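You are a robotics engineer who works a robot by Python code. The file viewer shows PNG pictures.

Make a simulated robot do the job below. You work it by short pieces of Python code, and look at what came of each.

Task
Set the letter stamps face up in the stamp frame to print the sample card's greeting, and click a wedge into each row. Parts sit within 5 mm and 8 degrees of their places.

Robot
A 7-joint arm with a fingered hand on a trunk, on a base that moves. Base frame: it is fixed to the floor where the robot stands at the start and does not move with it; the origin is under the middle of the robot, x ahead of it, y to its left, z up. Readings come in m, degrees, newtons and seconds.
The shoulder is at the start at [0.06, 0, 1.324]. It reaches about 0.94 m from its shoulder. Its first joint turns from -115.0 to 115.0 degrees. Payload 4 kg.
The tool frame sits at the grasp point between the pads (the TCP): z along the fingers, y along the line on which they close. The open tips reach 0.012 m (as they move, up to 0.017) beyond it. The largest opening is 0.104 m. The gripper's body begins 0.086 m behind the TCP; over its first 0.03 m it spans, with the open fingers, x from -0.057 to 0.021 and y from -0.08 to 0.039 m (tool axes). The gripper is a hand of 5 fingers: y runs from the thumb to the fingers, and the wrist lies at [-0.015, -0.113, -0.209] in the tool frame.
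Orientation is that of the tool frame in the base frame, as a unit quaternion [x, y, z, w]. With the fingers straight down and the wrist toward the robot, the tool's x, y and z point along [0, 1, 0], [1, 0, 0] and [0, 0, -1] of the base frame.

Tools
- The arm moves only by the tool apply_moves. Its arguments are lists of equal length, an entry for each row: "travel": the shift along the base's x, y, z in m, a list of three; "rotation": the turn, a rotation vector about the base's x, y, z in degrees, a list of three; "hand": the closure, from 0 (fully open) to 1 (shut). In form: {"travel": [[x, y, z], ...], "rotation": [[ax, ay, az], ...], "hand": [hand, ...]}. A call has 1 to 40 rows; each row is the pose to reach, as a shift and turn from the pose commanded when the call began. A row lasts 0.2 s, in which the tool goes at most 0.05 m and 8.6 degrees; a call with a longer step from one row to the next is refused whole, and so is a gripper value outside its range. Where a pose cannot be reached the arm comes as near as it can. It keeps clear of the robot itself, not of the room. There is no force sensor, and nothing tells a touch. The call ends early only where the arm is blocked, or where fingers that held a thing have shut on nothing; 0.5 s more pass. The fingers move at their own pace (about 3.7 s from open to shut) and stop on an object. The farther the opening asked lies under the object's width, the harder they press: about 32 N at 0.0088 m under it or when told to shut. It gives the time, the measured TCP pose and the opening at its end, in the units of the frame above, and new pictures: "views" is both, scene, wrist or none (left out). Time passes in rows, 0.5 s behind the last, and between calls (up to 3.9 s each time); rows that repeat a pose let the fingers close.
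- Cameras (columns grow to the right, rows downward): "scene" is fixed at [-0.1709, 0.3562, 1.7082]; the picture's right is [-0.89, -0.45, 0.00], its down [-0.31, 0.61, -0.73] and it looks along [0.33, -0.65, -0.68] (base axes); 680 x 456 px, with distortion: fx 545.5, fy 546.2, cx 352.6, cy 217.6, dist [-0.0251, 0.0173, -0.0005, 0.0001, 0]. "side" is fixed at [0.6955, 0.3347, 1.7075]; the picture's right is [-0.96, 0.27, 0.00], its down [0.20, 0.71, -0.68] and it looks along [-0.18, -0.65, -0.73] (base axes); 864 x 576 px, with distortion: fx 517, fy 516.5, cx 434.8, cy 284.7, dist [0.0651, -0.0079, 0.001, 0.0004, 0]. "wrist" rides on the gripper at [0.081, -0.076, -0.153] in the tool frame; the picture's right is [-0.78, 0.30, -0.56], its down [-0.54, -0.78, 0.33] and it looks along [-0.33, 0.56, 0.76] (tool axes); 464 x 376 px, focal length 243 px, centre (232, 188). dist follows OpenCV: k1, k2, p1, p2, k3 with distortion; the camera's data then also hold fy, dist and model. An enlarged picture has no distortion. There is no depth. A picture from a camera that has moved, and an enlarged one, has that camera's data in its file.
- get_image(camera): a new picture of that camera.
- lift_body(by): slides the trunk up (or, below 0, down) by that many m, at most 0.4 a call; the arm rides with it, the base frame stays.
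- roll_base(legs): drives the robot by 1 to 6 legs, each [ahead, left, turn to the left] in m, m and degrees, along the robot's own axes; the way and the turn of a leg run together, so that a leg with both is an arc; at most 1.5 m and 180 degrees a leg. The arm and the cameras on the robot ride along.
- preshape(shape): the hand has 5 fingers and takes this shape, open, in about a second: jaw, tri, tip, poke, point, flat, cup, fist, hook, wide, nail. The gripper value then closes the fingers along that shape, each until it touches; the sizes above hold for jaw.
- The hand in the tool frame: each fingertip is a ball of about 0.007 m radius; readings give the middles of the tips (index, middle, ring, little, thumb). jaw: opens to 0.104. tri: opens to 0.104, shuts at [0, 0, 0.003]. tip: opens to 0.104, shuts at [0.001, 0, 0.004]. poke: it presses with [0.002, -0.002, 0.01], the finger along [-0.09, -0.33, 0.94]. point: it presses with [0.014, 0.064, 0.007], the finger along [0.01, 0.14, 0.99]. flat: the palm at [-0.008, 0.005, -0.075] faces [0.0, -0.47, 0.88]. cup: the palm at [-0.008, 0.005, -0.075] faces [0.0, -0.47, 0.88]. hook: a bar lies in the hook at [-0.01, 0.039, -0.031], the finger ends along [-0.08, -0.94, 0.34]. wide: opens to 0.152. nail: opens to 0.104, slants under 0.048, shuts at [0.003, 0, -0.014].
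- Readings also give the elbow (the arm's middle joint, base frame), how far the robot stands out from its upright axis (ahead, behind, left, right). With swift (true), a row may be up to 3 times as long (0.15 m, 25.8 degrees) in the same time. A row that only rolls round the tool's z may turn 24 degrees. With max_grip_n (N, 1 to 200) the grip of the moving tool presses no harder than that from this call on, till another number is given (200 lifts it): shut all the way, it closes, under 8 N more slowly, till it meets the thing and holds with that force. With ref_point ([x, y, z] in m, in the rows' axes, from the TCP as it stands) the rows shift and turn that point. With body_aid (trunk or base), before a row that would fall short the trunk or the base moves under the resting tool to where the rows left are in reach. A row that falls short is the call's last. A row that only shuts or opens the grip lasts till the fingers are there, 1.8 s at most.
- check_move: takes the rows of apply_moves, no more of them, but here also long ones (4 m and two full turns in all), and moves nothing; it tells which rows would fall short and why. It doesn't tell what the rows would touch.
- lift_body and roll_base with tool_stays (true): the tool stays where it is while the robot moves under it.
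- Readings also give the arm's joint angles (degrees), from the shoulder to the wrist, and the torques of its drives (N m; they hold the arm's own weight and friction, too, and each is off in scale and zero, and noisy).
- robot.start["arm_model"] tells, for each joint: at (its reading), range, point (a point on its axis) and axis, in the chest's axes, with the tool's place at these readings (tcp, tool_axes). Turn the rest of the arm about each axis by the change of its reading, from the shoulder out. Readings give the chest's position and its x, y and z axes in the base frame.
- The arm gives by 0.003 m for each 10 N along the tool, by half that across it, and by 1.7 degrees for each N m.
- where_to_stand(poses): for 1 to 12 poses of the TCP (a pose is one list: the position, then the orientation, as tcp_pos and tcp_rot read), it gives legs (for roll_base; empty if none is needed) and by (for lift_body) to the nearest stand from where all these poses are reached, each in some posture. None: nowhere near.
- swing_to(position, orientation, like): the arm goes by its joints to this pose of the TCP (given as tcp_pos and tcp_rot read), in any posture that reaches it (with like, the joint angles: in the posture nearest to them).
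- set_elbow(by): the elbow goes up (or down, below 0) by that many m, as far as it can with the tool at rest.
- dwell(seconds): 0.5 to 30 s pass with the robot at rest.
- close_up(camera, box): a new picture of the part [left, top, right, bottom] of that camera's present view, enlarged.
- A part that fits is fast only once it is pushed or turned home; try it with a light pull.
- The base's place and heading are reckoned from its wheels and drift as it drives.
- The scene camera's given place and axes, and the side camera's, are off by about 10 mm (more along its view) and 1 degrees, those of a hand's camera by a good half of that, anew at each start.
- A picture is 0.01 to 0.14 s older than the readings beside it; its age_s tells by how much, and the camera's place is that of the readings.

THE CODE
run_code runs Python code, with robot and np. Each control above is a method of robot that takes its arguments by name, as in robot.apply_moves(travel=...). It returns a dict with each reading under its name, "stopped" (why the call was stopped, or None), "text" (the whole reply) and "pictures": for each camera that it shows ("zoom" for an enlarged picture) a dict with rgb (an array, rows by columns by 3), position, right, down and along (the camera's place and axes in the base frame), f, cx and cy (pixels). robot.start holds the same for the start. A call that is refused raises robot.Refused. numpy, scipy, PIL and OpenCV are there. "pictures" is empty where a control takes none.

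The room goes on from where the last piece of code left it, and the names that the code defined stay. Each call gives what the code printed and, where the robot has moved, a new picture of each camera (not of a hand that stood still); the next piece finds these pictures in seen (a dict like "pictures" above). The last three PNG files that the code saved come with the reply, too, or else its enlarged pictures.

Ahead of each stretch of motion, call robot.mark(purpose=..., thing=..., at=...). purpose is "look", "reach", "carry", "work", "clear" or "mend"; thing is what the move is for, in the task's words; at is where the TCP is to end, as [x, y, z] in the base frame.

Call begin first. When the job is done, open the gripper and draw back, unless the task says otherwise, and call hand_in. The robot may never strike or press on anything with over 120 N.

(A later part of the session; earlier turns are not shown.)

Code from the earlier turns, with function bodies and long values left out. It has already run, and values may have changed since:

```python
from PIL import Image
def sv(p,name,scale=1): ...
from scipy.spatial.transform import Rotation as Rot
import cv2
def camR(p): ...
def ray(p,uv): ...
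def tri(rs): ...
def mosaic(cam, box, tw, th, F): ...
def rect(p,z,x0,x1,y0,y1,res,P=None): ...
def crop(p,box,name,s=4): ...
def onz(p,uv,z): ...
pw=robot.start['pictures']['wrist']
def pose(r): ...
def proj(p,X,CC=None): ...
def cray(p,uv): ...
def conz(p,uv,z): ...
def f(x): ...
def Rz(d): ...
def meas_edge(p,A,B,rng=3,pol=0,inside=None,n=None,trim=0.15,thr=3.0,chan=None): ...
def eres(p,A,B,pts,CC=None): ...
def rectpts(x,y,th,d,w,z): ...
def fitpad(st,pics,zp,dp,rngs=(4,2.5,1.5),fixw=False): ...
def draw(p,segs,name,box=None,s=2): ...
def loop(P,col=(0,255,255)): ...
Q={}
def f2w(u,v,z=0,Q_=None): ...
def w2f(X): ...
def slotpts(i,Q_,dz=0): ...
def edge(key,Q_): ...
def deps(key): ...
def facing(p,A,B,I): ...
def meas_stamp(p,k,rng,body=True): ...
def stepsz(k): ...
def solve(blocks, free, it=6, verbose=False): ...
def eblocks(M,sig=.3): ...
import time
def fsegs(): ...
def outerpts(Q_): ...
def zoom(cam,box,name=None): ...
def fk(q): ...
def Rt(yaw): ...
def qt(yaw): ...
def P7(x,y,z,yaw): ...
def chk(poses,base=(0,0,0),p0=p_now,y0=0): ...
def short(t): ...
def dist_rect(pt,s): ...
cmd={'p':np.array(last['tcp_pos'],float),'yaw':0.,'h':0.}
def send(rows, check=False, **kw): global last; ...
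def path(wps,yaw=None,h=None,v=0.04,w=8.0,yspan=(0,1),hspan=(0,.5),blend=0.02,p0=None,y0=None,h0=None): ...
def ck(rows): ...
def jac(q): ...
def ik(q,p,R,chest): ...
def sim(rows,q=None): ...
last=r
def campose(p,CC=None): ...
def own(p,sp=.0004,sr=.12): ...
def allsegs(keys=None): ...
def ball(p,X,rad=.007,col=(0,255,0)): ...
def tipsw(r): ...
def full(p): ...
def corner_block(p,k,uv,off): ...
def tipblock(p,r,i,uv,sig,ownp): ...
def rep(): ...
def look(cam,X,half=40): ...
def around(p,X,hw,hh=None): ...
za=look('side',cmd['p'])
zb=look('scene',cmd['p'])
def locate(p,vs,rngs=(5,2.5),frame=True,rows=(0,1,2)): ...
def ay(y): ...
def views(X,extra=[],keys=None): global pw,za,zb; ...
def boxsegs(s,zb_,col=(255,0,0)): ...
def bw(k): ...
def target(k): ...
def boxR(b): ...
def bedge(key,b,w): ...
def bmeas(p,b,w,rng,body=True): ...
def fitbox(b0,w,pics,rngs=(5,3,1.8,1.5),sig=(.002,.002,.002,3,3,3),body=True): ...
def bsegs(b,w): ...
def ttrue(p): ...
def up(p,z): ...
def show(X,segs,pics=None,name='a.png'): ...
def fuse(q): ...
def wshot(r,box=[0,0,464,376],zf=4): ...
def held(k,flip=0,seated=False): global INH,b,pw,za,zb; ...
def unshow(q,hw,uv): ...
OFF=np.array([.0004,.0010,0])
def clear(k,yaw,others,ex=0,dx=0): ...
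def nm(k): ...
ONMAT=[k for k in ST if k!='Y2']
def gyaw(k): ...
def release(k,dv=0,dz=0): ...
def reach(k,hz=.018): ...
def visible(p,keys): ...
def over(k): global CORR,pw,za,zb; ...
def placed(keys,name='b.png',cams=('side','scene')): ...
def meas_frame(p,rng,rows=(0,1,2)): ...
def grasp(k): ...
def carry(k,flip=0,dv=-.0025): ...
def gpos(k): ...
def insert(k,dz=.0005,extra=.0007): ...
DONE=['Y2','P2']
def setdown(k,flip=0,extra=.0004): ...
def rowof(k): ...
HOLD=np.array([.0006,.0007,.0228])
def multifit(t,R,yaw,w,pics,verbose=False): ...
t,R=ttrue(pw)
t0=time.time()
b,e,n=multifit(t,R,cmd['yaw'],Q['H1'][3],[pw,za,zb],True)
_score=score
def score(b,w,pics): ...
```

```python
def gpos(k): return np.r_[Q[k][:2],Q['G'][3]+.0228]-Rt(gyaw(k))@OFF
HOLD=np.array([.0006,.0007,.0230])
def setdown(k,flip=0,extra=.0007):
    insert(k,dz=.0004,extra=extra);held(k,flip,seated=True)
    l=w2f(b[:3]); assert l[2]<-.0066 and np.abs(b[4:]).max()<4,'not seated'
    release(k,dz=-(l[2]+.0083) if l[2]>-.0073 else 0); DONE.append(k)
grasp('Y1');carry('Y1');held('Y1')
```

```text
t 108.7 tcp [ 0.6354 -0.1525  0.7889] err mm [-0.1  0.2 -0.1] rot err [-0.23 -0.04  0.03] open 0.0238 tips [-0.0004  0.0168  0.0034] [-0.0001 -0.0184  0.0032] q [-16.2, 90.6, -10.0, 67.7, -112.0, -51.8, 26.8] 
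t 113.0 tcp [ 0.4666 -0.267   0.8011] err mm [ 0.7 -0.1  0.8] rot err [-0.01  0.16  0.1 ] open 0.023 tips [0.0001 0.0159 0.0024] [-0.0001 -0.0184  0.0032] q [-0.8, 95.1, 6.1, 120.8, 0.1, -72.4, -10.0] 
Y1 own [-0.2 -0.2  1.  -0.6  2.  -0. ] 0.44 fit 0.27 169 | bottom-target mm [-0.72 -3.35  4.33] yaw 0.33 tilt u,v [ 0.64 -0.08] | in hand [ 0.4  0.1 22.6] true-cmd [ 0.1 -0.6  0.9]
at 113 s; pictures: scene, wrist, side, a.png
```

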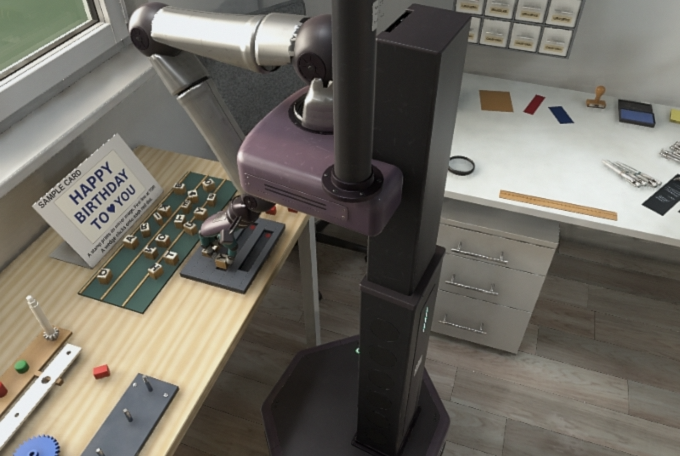

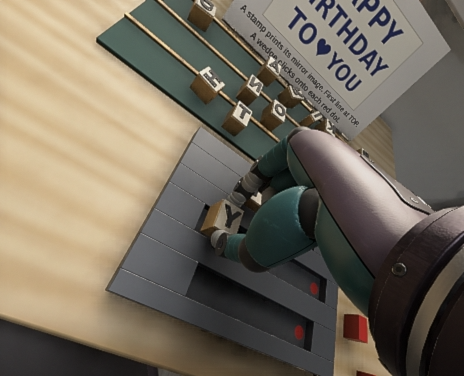

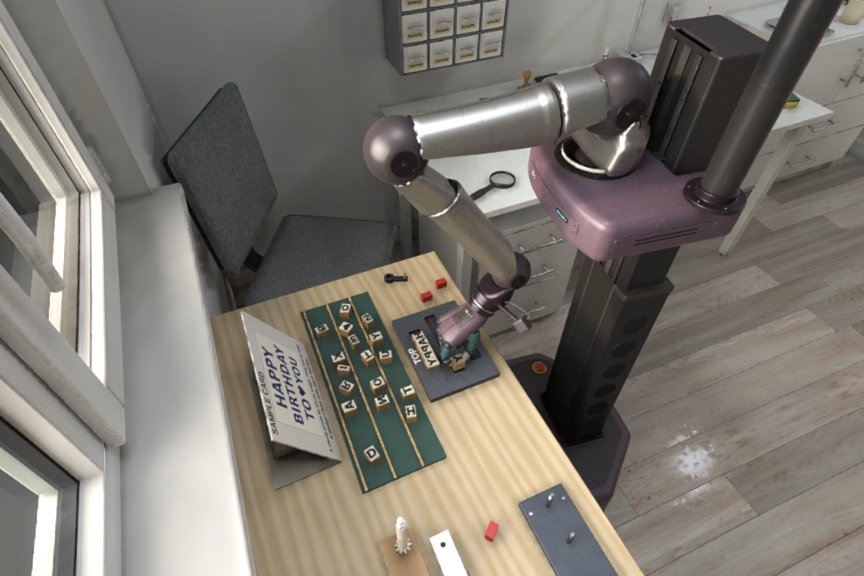

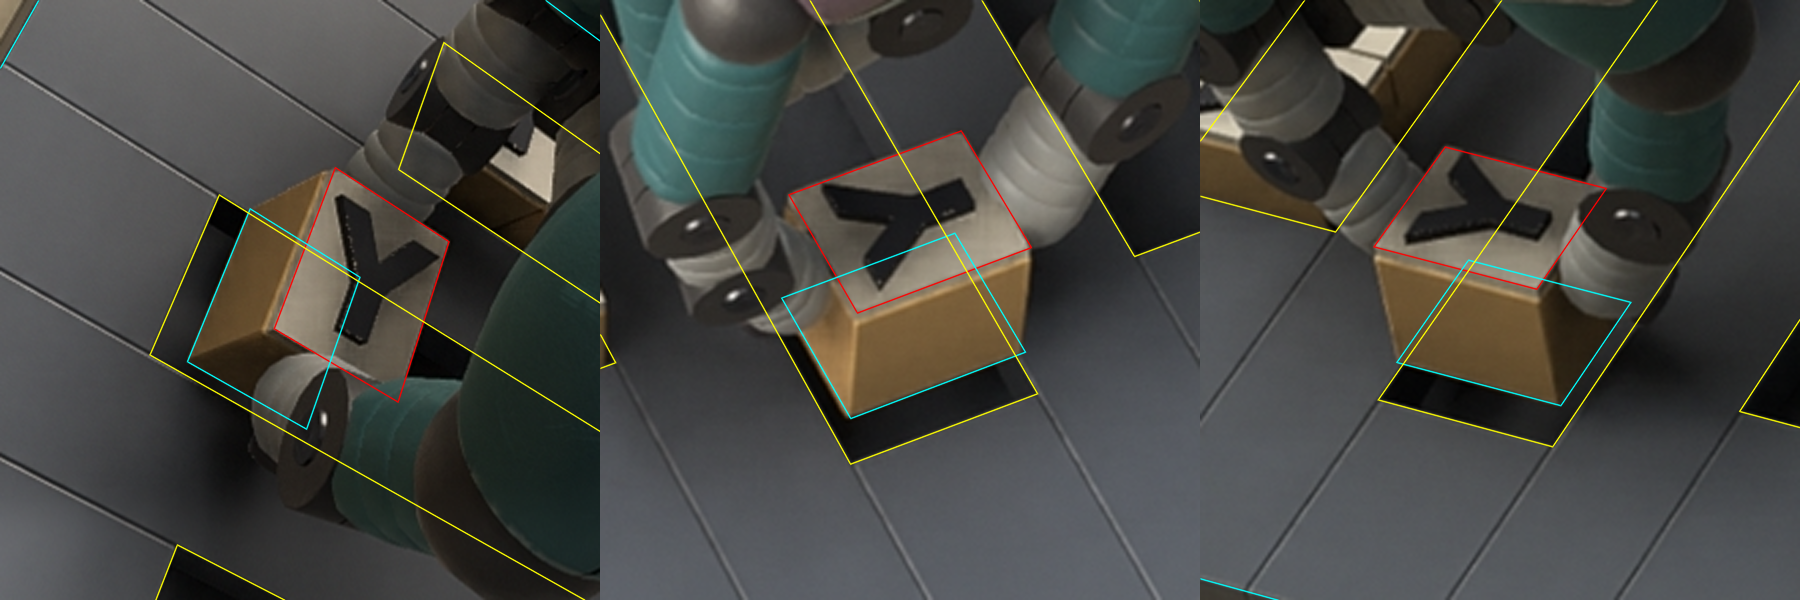

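```python
HOLD=np.array([.0006,.0003,.0230]);OFF=np.array([.0004,.0007,0]);HO=.70
setdown('Y1',extra=.0004);reach('A2');over('A2');placed(rowof('Y1'))
```

```text
t 114.4 tcp [ 0.4662 -0.2647  0.7882] err mm [ 0.2 -1.7  0.9] rot err [-0.1   0.24 -0.13] open 0.023 tips [0.0001 0.0159 0.0024] [-0.0001 -0.0184  0.0032] q [-1.2, 97.0, 6.7, 118.5, 1.0, -72.0, -10.2] 
Y1 own [-0.   0.2  0.  -0.2  1.3 -0. ] 0.48 fit 0.49 106 | bottom-target mm [ 0.1   0.07 -7.99] yaw 0.43 tilt u,v [0.36 0.37] | in hand [ 0.3 -0.2 22.3] true-cmd [ 0.6 -0.7  1.3]
t 115.7 tcp [ 0.4665 -0.2645  0.7881] err mm [ 0.5 -1.5  0.8] rot err [-0.01  0.16 -0.13] open 0.0335 tips [-0.0002  0.0235  0.0042] [ 0.0002 -0.0235  0.0029] q [-1.3, 97.0, 6.7, 118.4, 1.0, -72.0, -10.2] 
t 118.5 tcp [ 0.7081 -0.2275  0.8084] err mm [ 0.3 -1.3  1.5] rot err [ 0.    0.   -0.03] open 0.0338 tips [-0.0002  0.0235  0.0042] [ 0.0002 -0.0235  0.0029] q [-3.4, 83.7, 8.4, 89.8, 7.7, -30.7, -15.1] 
A2 sees ['D', 'N', 'O1', 'T1', 'H2'] e 0.46 own [-0.6  0.1 -0.3 -0.2  1.  -0.3] true-cmd [-0.8 -0.9  1.4]
  Y1 off mm [0.5 0.1 0.1] yaw -0.2 tilt [ 0.1 -0. ] 0.23 72
at 119 s; pictures: scene, wrist, side, a.png, b.png
```

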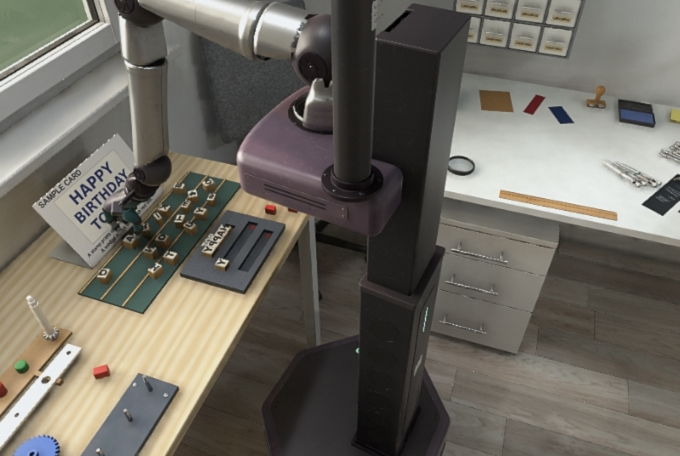

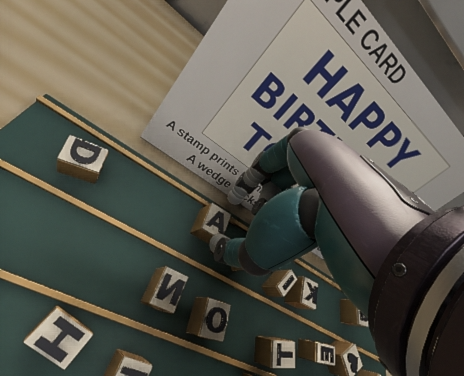

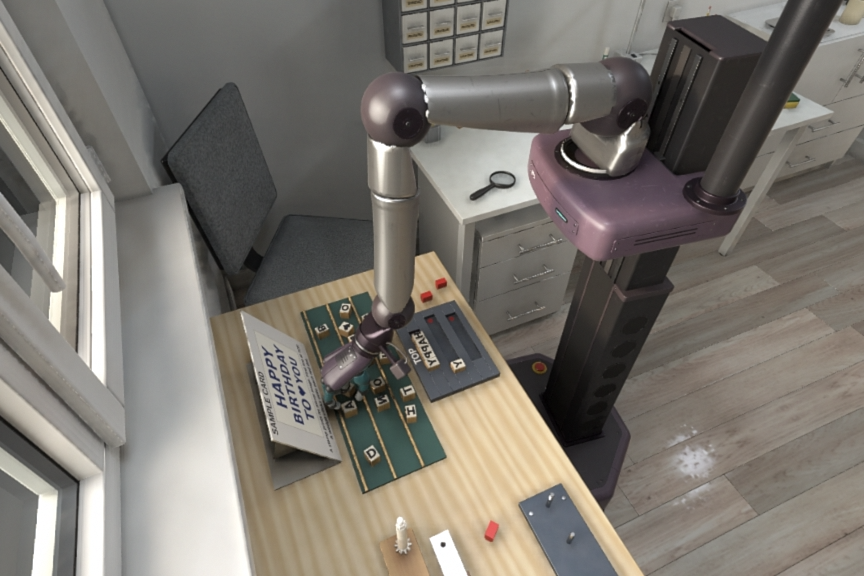

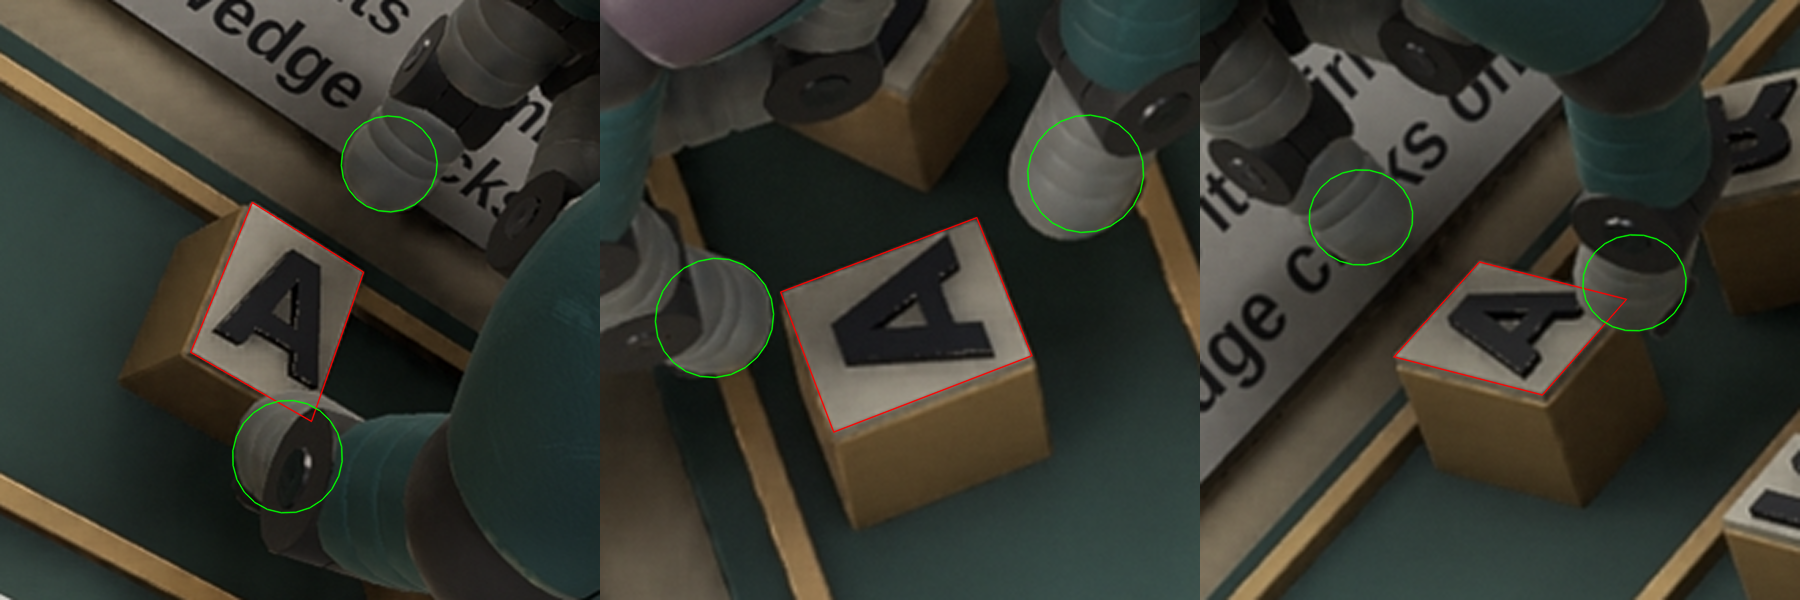

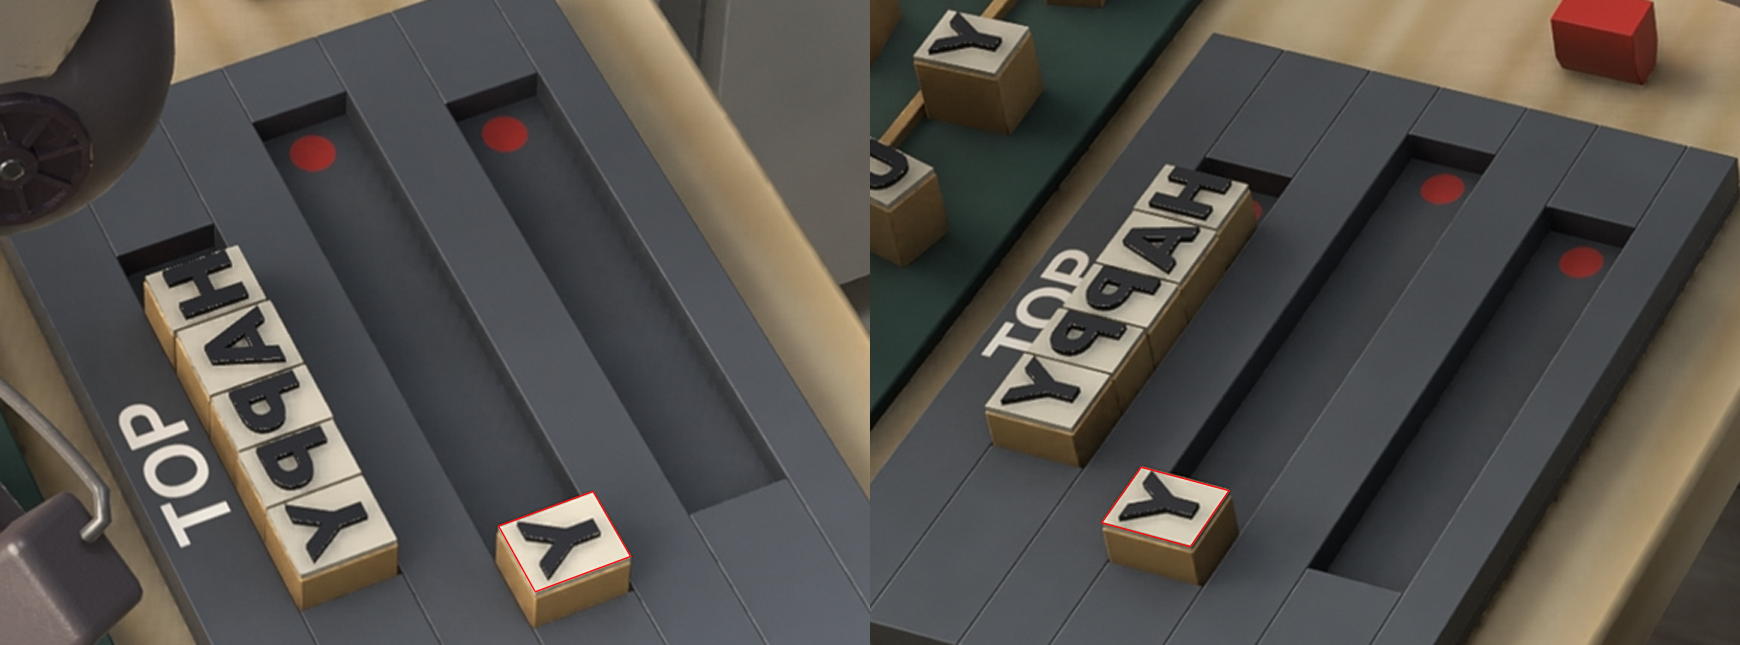

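```python
CORR*=.7
grasp('A2');carry('A2');held('A2')
```

```text
t 121.0 tcp [ 0.7081 -0.2259  0.7882] err mm [-0.2 -0.3  0.3] rot err [ 0.    0.   -0.03] open 0.0239 tips [0.0007 0.0182 0.0038] [-0.0001 -0.0171  0.0029] q [-3.5, 86.9, 8.3, 86.8, 7.2, -30.9, -15.0] 
t 124.0 tcp [ 0.4695 -0.2888  0.8011] err mm [ 0.1 -0.5  0.8] rot err [-0.08 -0.09  0.18] open 0.0237 tips [-0.0003  0.017   0.0039] [-0.0001 -0.0171  0.0029] q [3.7, 94.7, 4.2, 121.0, -4.2, -72.0, -11.0] 
A2 own [-0.1 -1.   0.5 -1.1 -0.3 -0.9] 0.31 fit 0.16 156 | bottom-target mm [ 1.25 -4.    4.58] yaw 0.11 tilt u,v [ 0.35 -0.02] | in hand [ 0.8  1.3 22.4] true-cmd [ 0.4 -1.6  1. ]
at 124 s; pictures: scene, wrist, side, a.png
```

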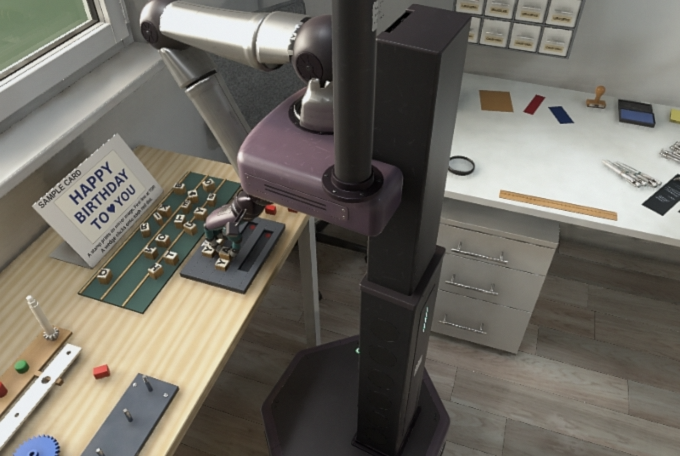

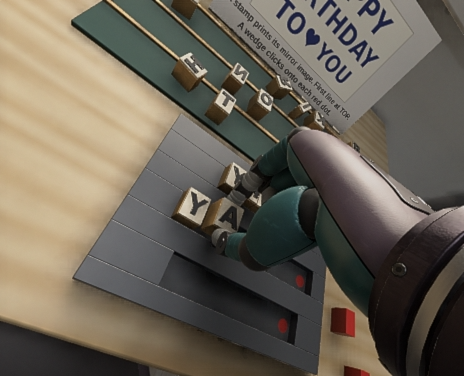

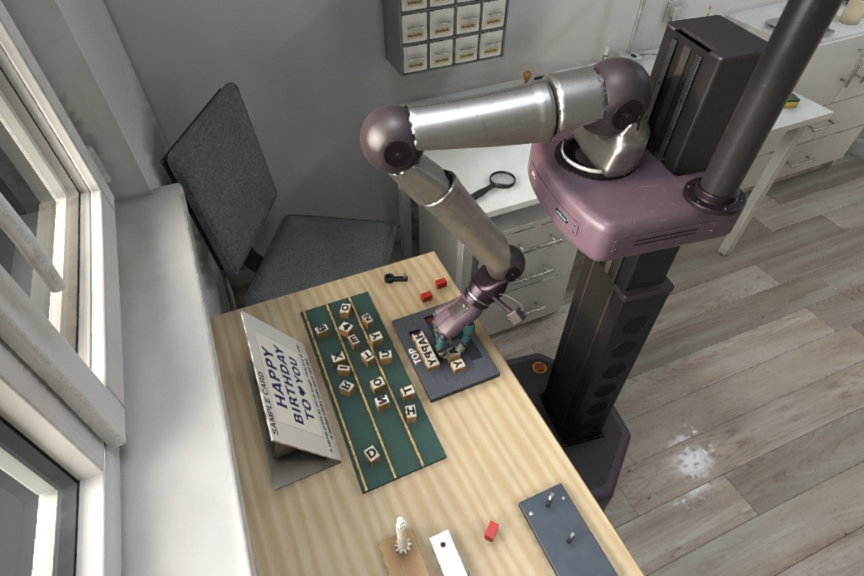

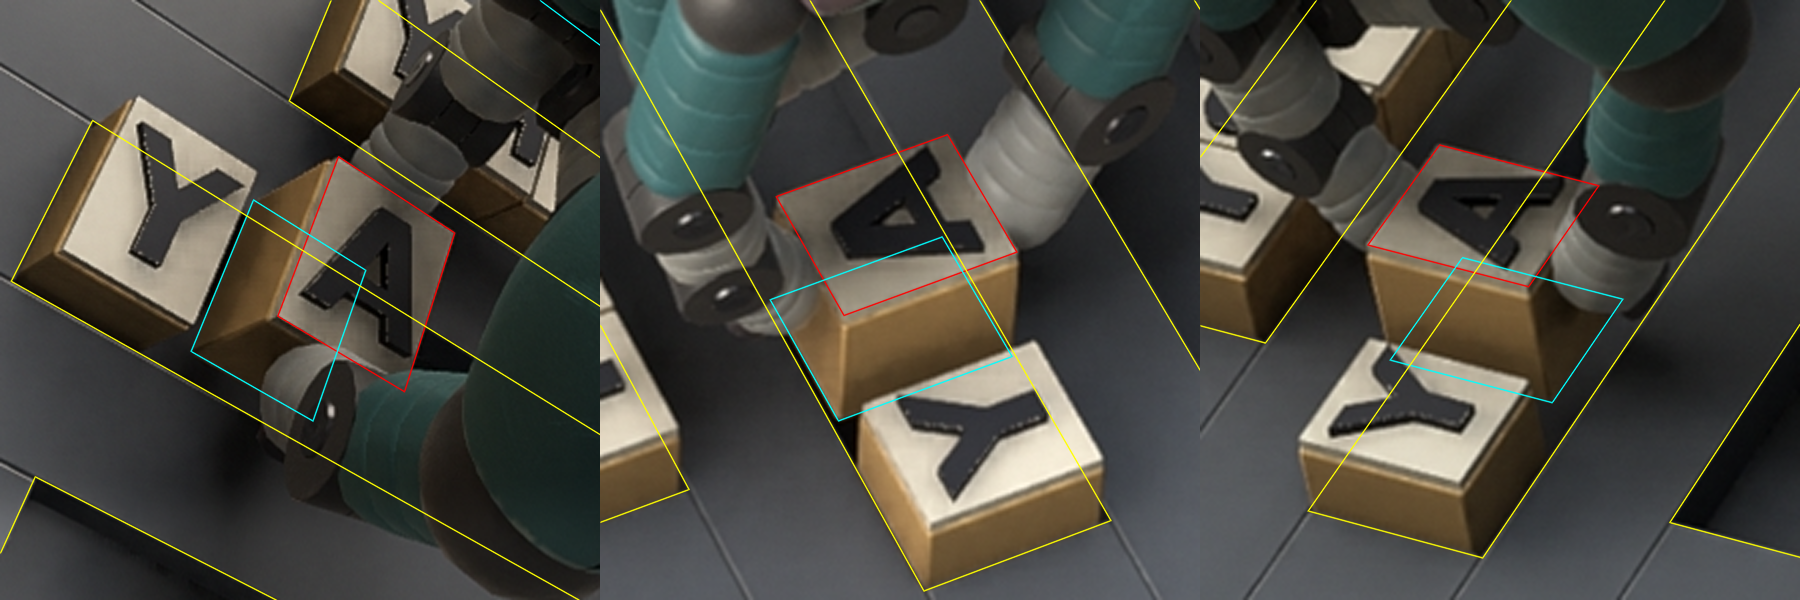

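```python
HOLD=np.array([.0006,.0007,.0230])
setdown('A2');reach('D');over('D');placed(['Y2']+rowof('A2'))
```

```text
t 125.4 tcp [ 0.4686 -0.2854  0.7874] err mm [ 1.2 -1.5  0.3] rot err [-0.08 -0.09  0.29] open 0.0237 tips [-0.0003  0.017   0.0039] [-0.0001 -0.0171  0.0029] q [3.2, 97.0, 4.6, 118.8, -3.7, -72.2, -11.2] 
A2 own [-1.  -0.  -0.3 -0.4 -0.7 -1. ] 0.36 fit 0.18 103 | bottom-target mm [-0.57  0.38 -8.32] yaw 0.01 tilt u,v [0.26 0.17] | in hand [ 0.8  1.2 22.3] true-cmd [ 0.2 -1.9  1.1]
t 126.7 tcp [ 0.4687 -0.2849  0.787 ] err mm [ 1.3 -1.  -0.1] rot err [0.   0.   0.29] open 0.0329 tips [0.0003 0.022  0.0041] [-0.0002 -0.0229  0.0028] q [3.2, 97.1, 4.7, 118.8, -3.6, -72.2, -11.3] 
t 131.1 tcp [ 0.6834 -0.1171  0.8074] err mm [-0.5 -0.5  0.5] rot err [ 0.09  0.13 -0.03] open 0.0328 tips [0.0007 0.0233 0.0045] [-0.0002 -0.0229  0.0028] q [-16.7, 91.9, -8.1, 56.1, -120.1, -54.8, 39.5] 
D sees ['N', 'H2'] e 0.32 own [ 0.6 -1.7 -1.1 -0.   2.5 -0.6] true-cmd [ 0.3 -1.7 -0.6]
  Y2 off mm [0.4 0.4 0. ] yaw 0.2 tilt [ 0.6 -0. ] 0.16 62
  Y1 off mm [0.5 0.4 0.1] yaw -0.1 tilt [ 0.4 -0. ] 0.2 72
  A2 off mm [-0.2  0.5  0.1] yaw -0.1 tilt [ 0.3 -0. ] 0.23 72
at 131 s; pictures: scene, wrist, side, a.png, b.png
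```

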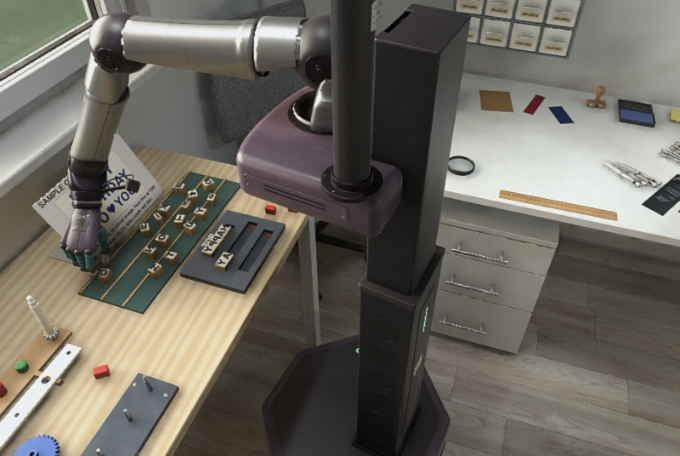

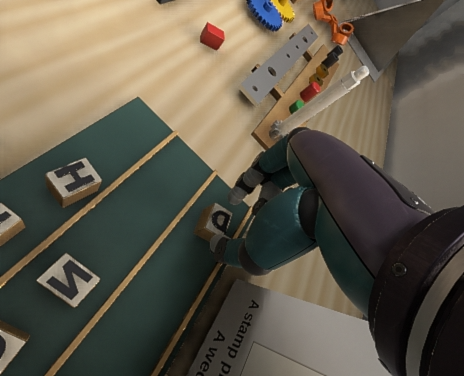

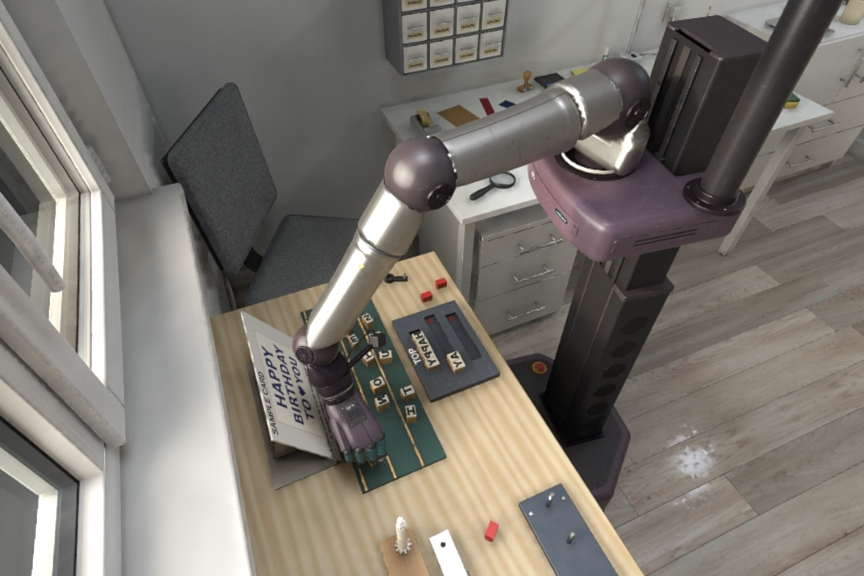

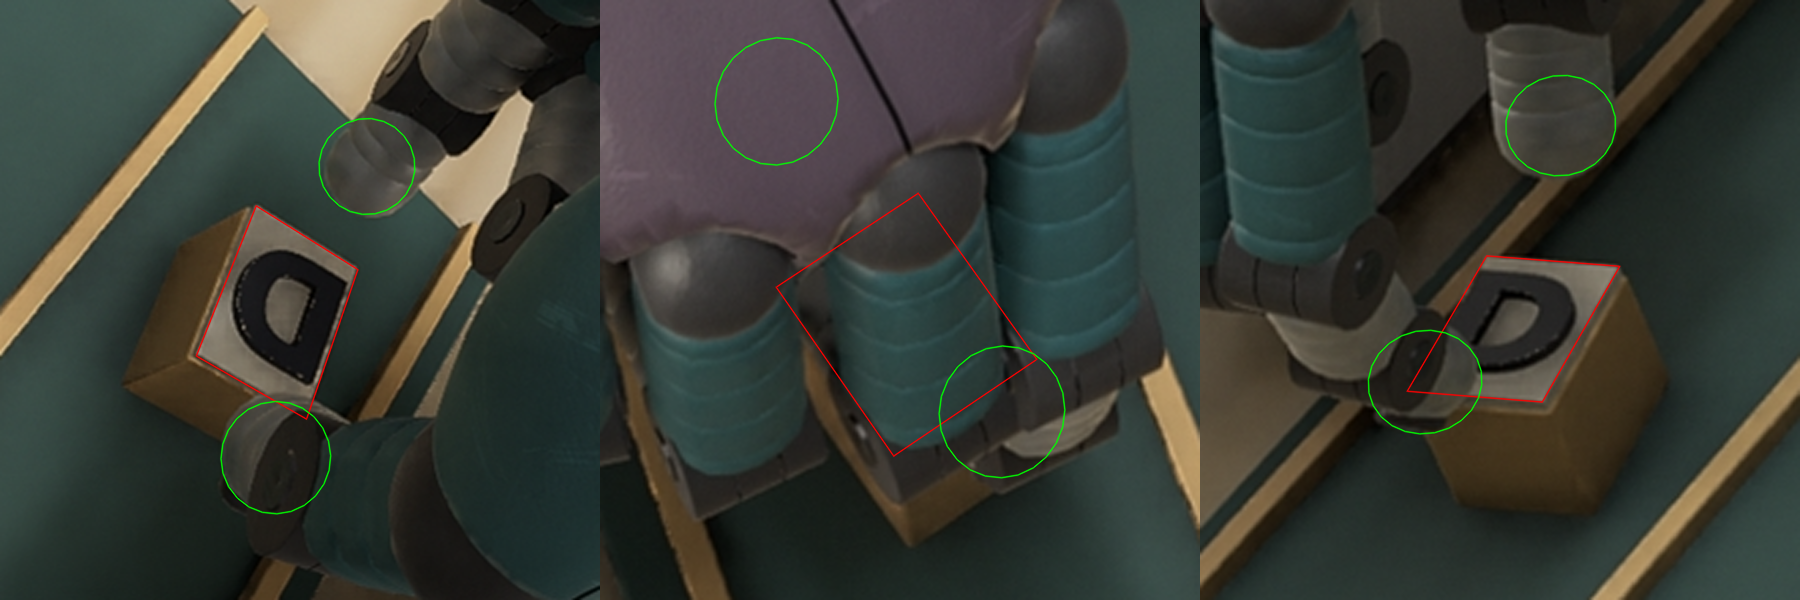

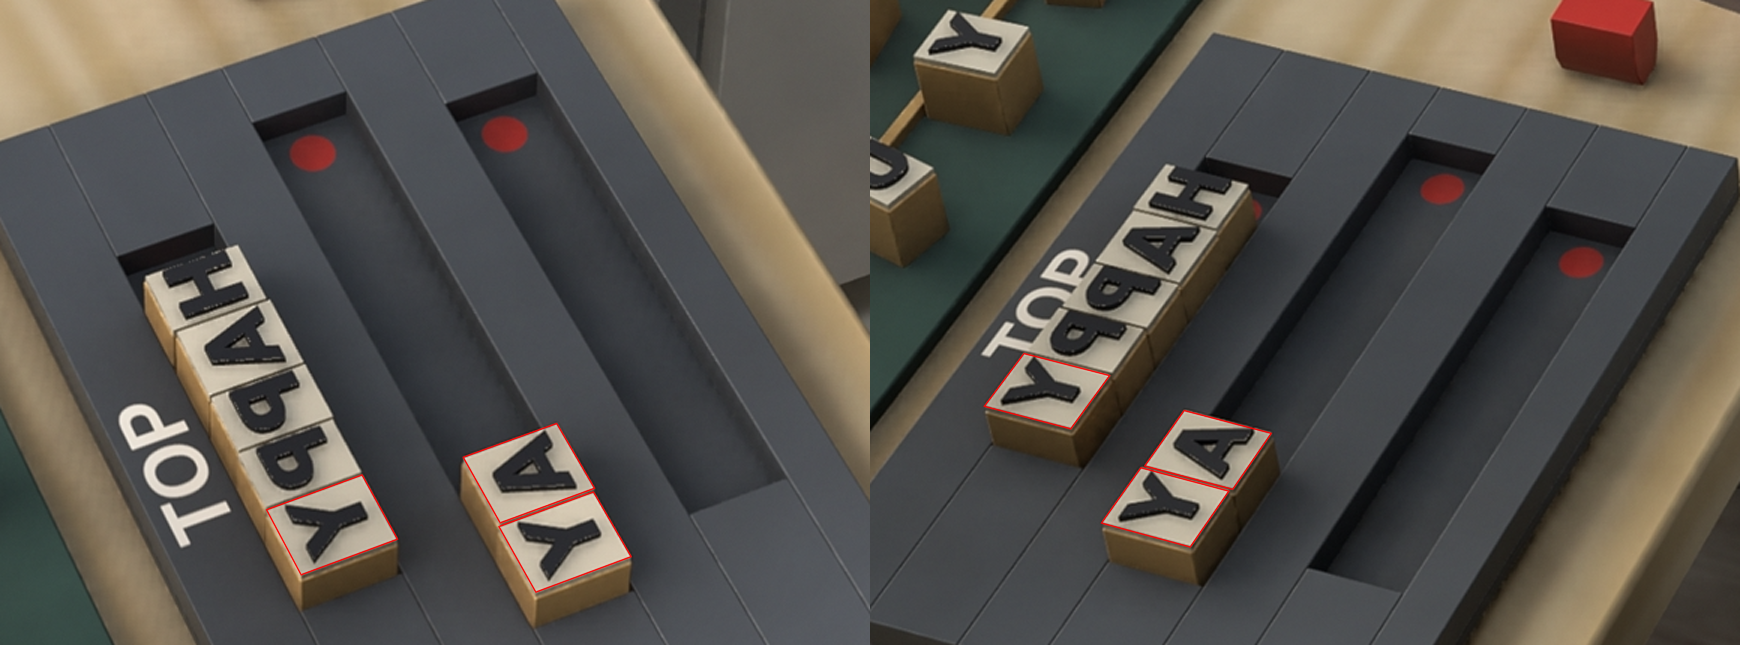

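```python
CORR*=.8
grasp('D');carry('D');held('D')
```

```text
t 133.6 tcp [ 0.6837 -0.1144  0.7901] err mm [0.  0.9 0.7] rot err [ 0.11  0.02 -0.03] open 0.0238 tips [0.0015 0.0178 0.0037] [-0.0008 -0.0181  0.0022] q [-16.0, 95.0, -6.9, 52.6, -121.5, -54.1, 40.3] 
t 138.3 tcp [ 0.4713 -0.309   0.7999] err mm [-0.7  0.3 -0.4] rot err [0.06 0.25 0.1 ] open 0.023 tips [0.0015 0.0178 0.0037] [ 0.0007 -0.018   0.0026] q [9.5, 94.7, 3.3, 120.4, -8.5, -70.5, -13.5] 
D own [ 0.2 -0.5 -0.  -1.2 -0.4 -1. ] 0.38 fit 0.23 117 | bottom-target mm [ 0.13 -2.06  3.08] yaw -0.22 tilt u,v [ 0.44 -0.22] | in hand [ 1.3  1.3 22.8] true-cmd [-0.3 -0.3 -0.1]
at 138 s; pictures: scene, wrist, side, a.png
```

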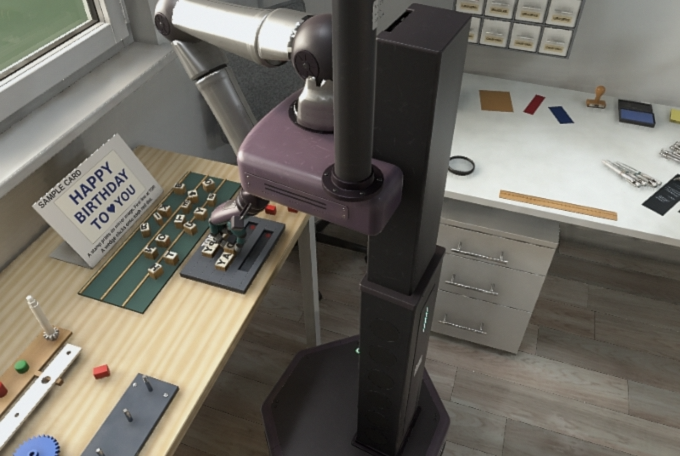

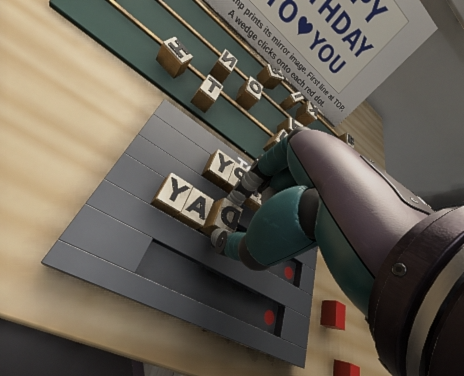

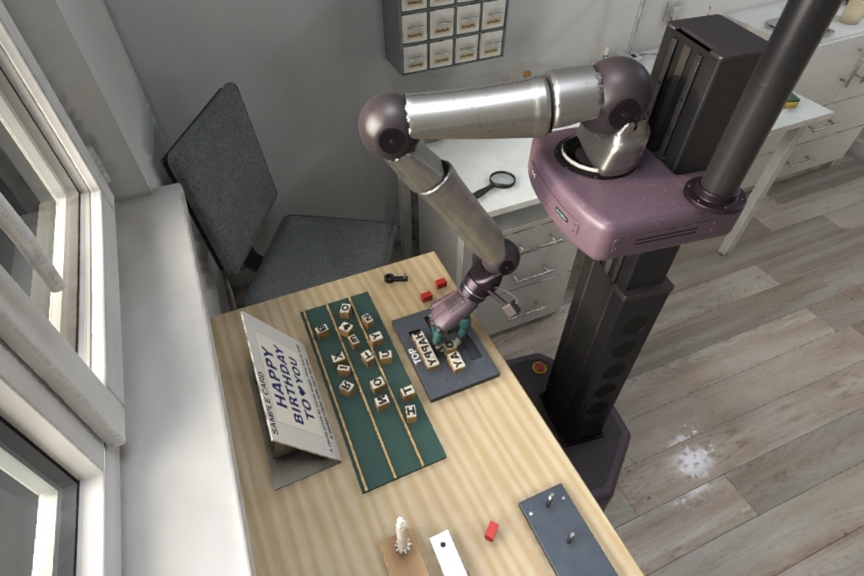

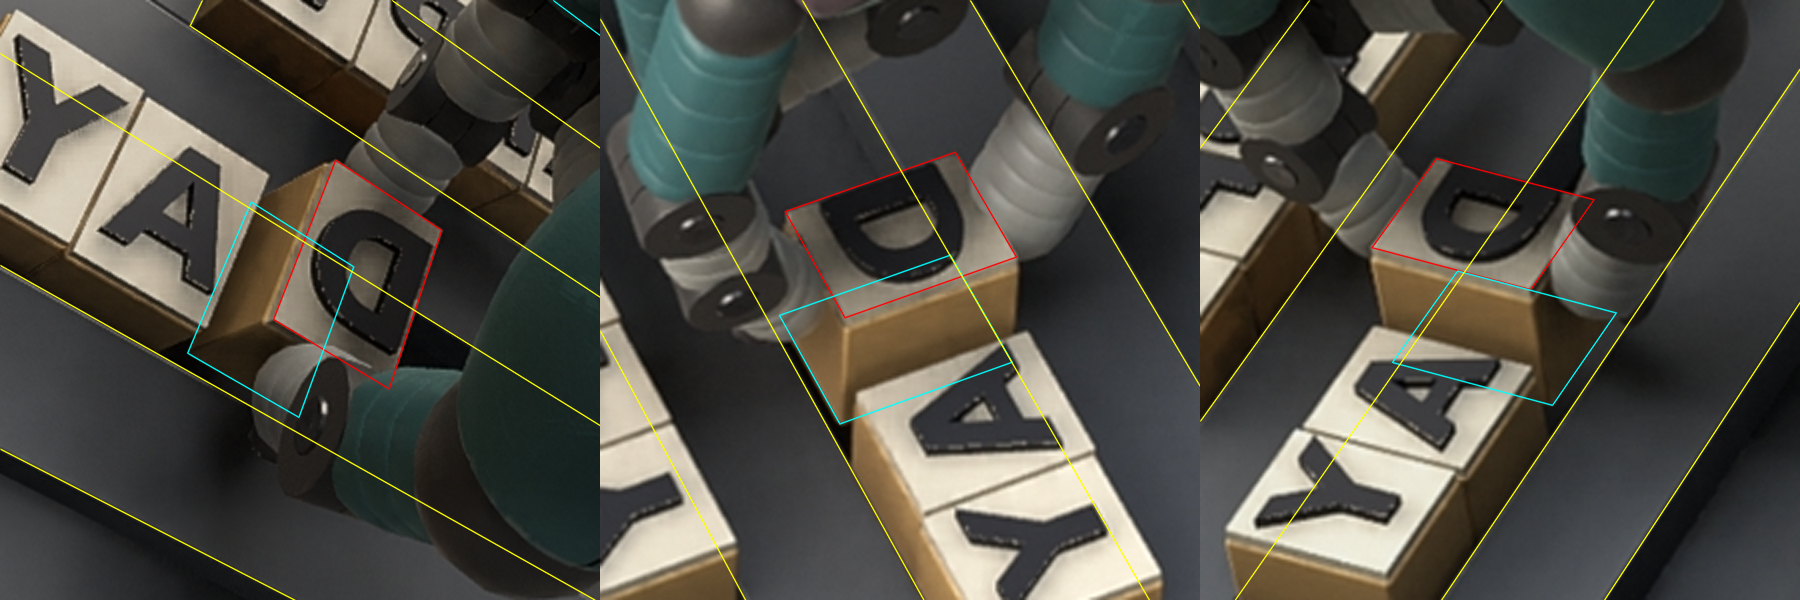

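```python
setdown('D',extra=.001);reach('H2');over('H2');placed(['Y2','P2']+rowof('D'))
```

```text
t 139.7 tcp [ 0.4714 -0.3068  0.7873] err mm [ 0.  -0.5 -1.3] rot err [ 0.06  0.25 -0.11] open 0.023 tips [0.0015 0.0178 0.0037] [ 0.0007 -0.018   0.0026] q [9.1, 96.6, 3.5, 118.4, -8.2, -70.4, -13.6] 
D own [-0.3 -0.6  0.6 -1.2 -0.6 -1.5] 0.31 fit 0.11 87 | bottom-target mm [-0.06  0.41 -8.16] yaw -0.27 tilt u,v [ 0.17 -0.1 ] | in hand [ 1.2  1.1 22.6] true-cmd [-0.1 -0.8  0.2]
t 141.2 tcp [ 0.4715 -0.3069  0.7872] err mm [ 0.1 -0.6 -1.4] rot err [ 0.06  0.25 -0.11] open 0.0334 tips [0.001  0.0229 0.0045] [-0.0004 -0.0232  0.0029] q [9.1, 96.6, 3.5, 118.4, -8.2, -70.4, -13.6] 
t 144.7 tcp [ 0.5936 -0.181   0.8067] err mm [ 1.2  0.7 -0.2] rot err [-0.22  0.13 -0.03] open 0.0331 tips [0.001  0.0229 0.0045] [-0.0004 -0.0232  0.0029] q [-4.4, 83.4, 1.2, 90.4, -88.2, -35.1, 10.2] 
H2 sees ['O1', 'T2'] e 0.29 own [-0.2 -0.4 -0.5  1.5 -2.2 -1.6] true-cmd [ 0.8  0.  -0.9]
  Y2 off mm [ 0.4  0.4 -0. ] yaw 0.0 tilt [0.5 0.3] 0.17 67
  P2 off mm [0.3 1.2 0.1] yaw 0.5 tilt [1.5 0. ] 0.12 49
  Y1 off mm [0.5 0.4 0.1] yaw -0.1 tilt [ 0.4 -0. ] 0.2 72
  A2 off mm [-0.2  0.5  0.1] yaw -0.0 tilt [ 0.3 -0.1] 0.22 72
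  D off mm [-0.  -0.1  0. ] yaw -0.1 tilt [-0.4 -0.1] 0.18 63
at 145 s; pictures: scene, wrist, side, a.png, b.png
```

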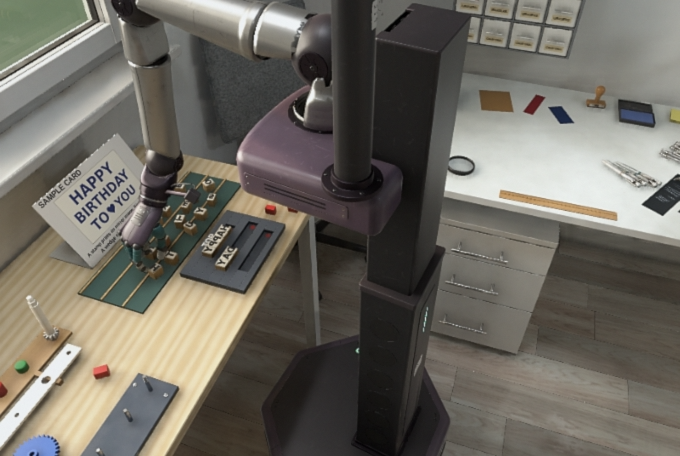

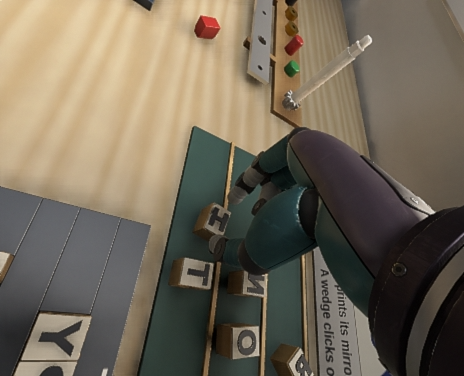

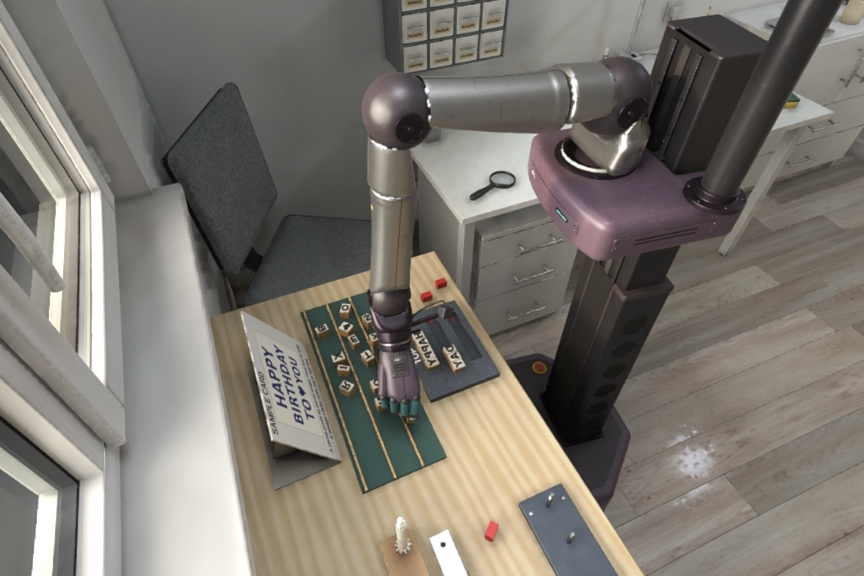

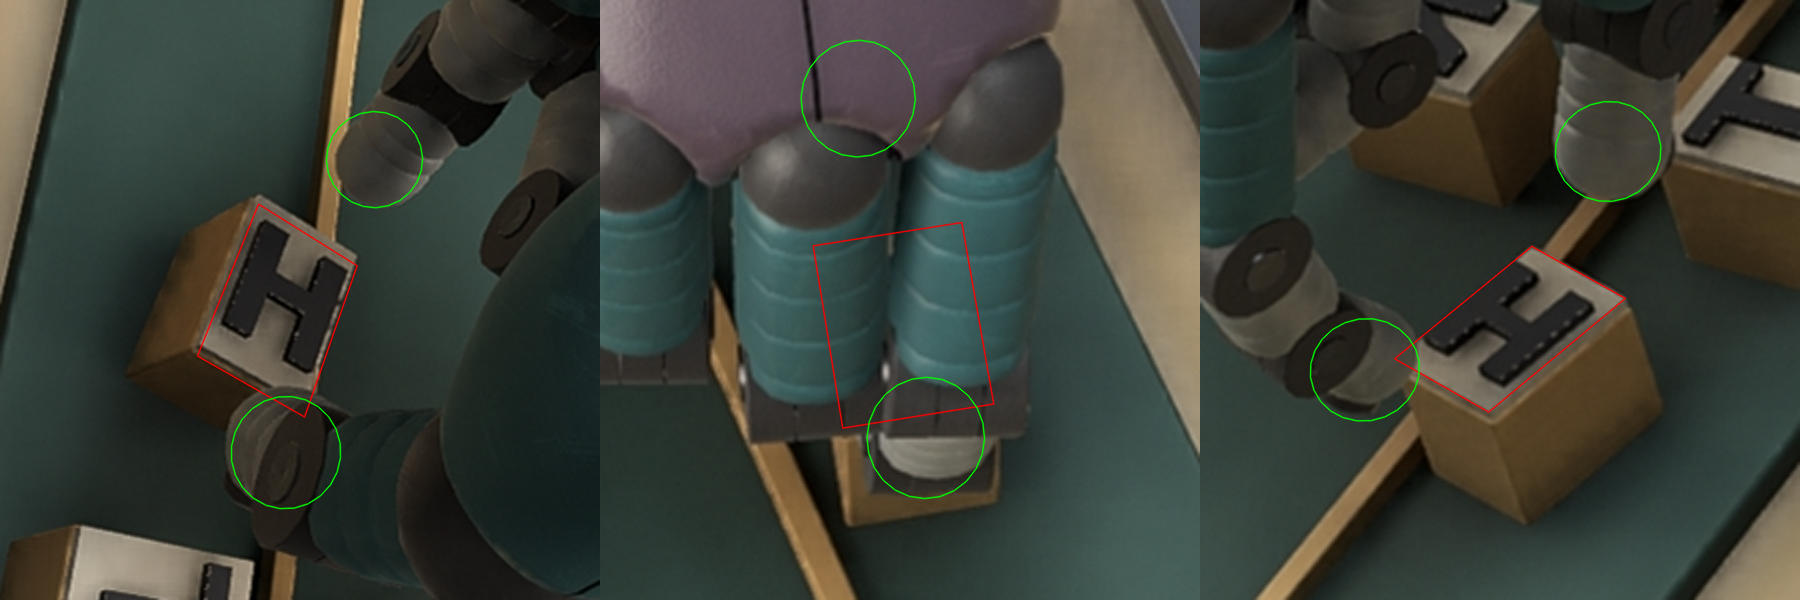

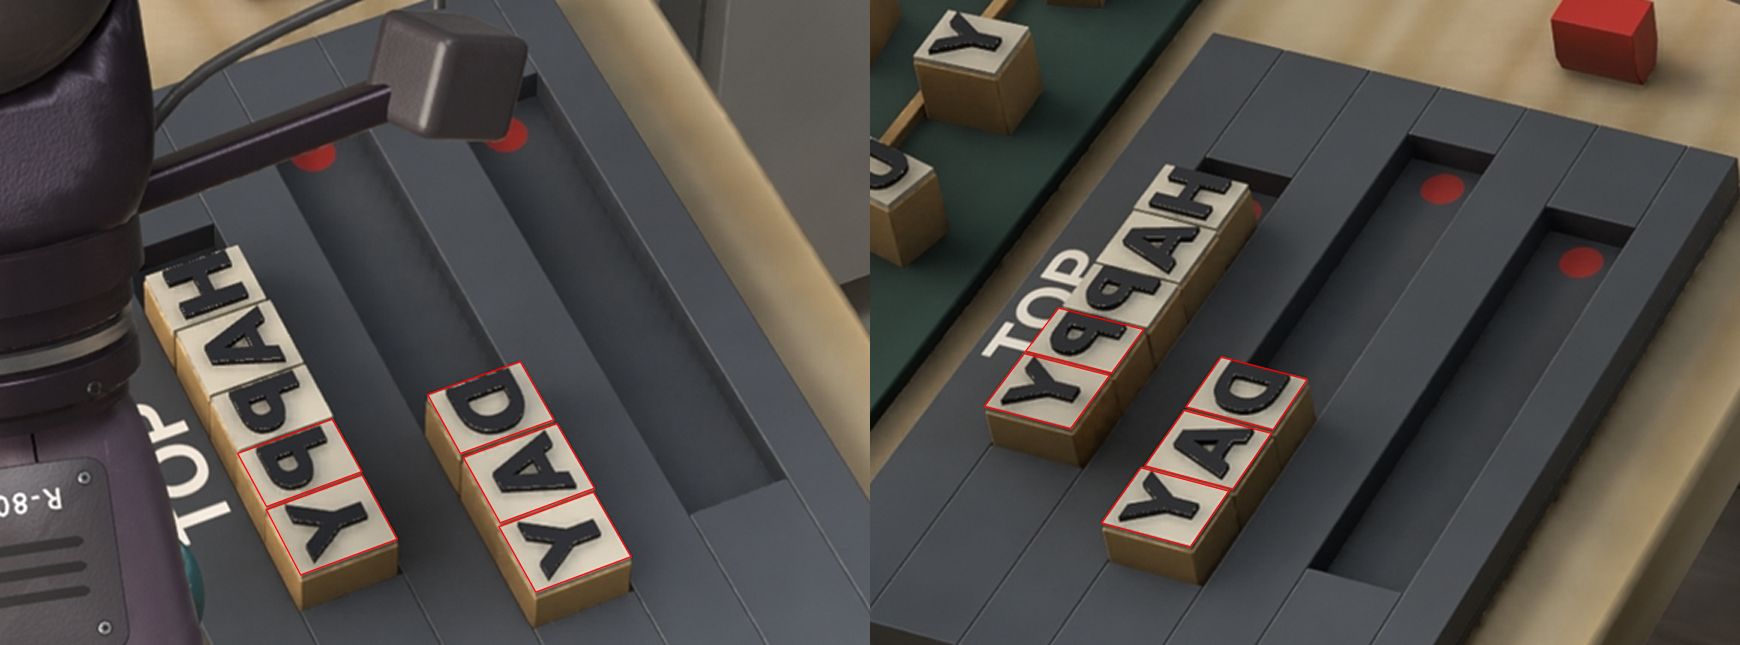

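```python
def locate2(p,vs,frame=True):
    c=[]
    for d in [(0,0),(.0015,0),(-.0015,0),(0,.0015),(0,-.0015),(0,-.003)]:
        Q[p['own']]=np.r_[d,0,0,0,0.]
        M,e=locate(p,vs,rngs=(6,3,2),frame=frame)
        sc=sum(np.sum(np.exp(-(eres(p,*edge(key,Q)[:2],m)/.7)**2)) for _,key,m in M)
        c.append((sc,Q[p['own']].copy(),M,e))
    c.sort(key=lambda x:-x[0]);Q[p['own']]=c[0][1]
    return c[0][2],c[0][3]
def over(k,new=True):
    global pw,za,zb,CORR
    X=np.r_[Q[k][:2],.795]
    if new:
        pw=wshot(last,[20,40,290,376],3);own(pw,.0008,.12);za=look('side',X);zb=look('scene',X)
    vs=list(dict.fromkeys(visible(pw,ONMAT)+[k]))
    M,e=locate2(pw,vs);pw['M']=M;t,R=ttrue(pw)
    CORR=t-cmd['p']
    print(k,'sees',vs,'e',round(e,2),'own',np.round(Q[pw['own']]*1000,1),'true-cmd',np.round(CORR*1000,1))
    T=pw['tips'];segs=boxsegs(Q[k],Q['G'][3])
    ims=[draw(q,segs+ball(q,t+R@T[0])+ball(q,t+R@T[4]),None,around(q,X,hw),600/(2*hw)) for q,hw in((pw,150),(za,110),(zb,110))]
    Image.fromarray(np.hstack([cv2.resize(i,(600,600)) for i in ims])).save('a.png')
over('H2',False)
```

```text
H2 sees ['O1', 'T2', 'H2'] e 0.57 own [-0.3 -2.4  0.4  3.5  1.8  1.1] true-cmd [ 0.7 -2.   0. ]
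at 145 s; pictures: a.png
```

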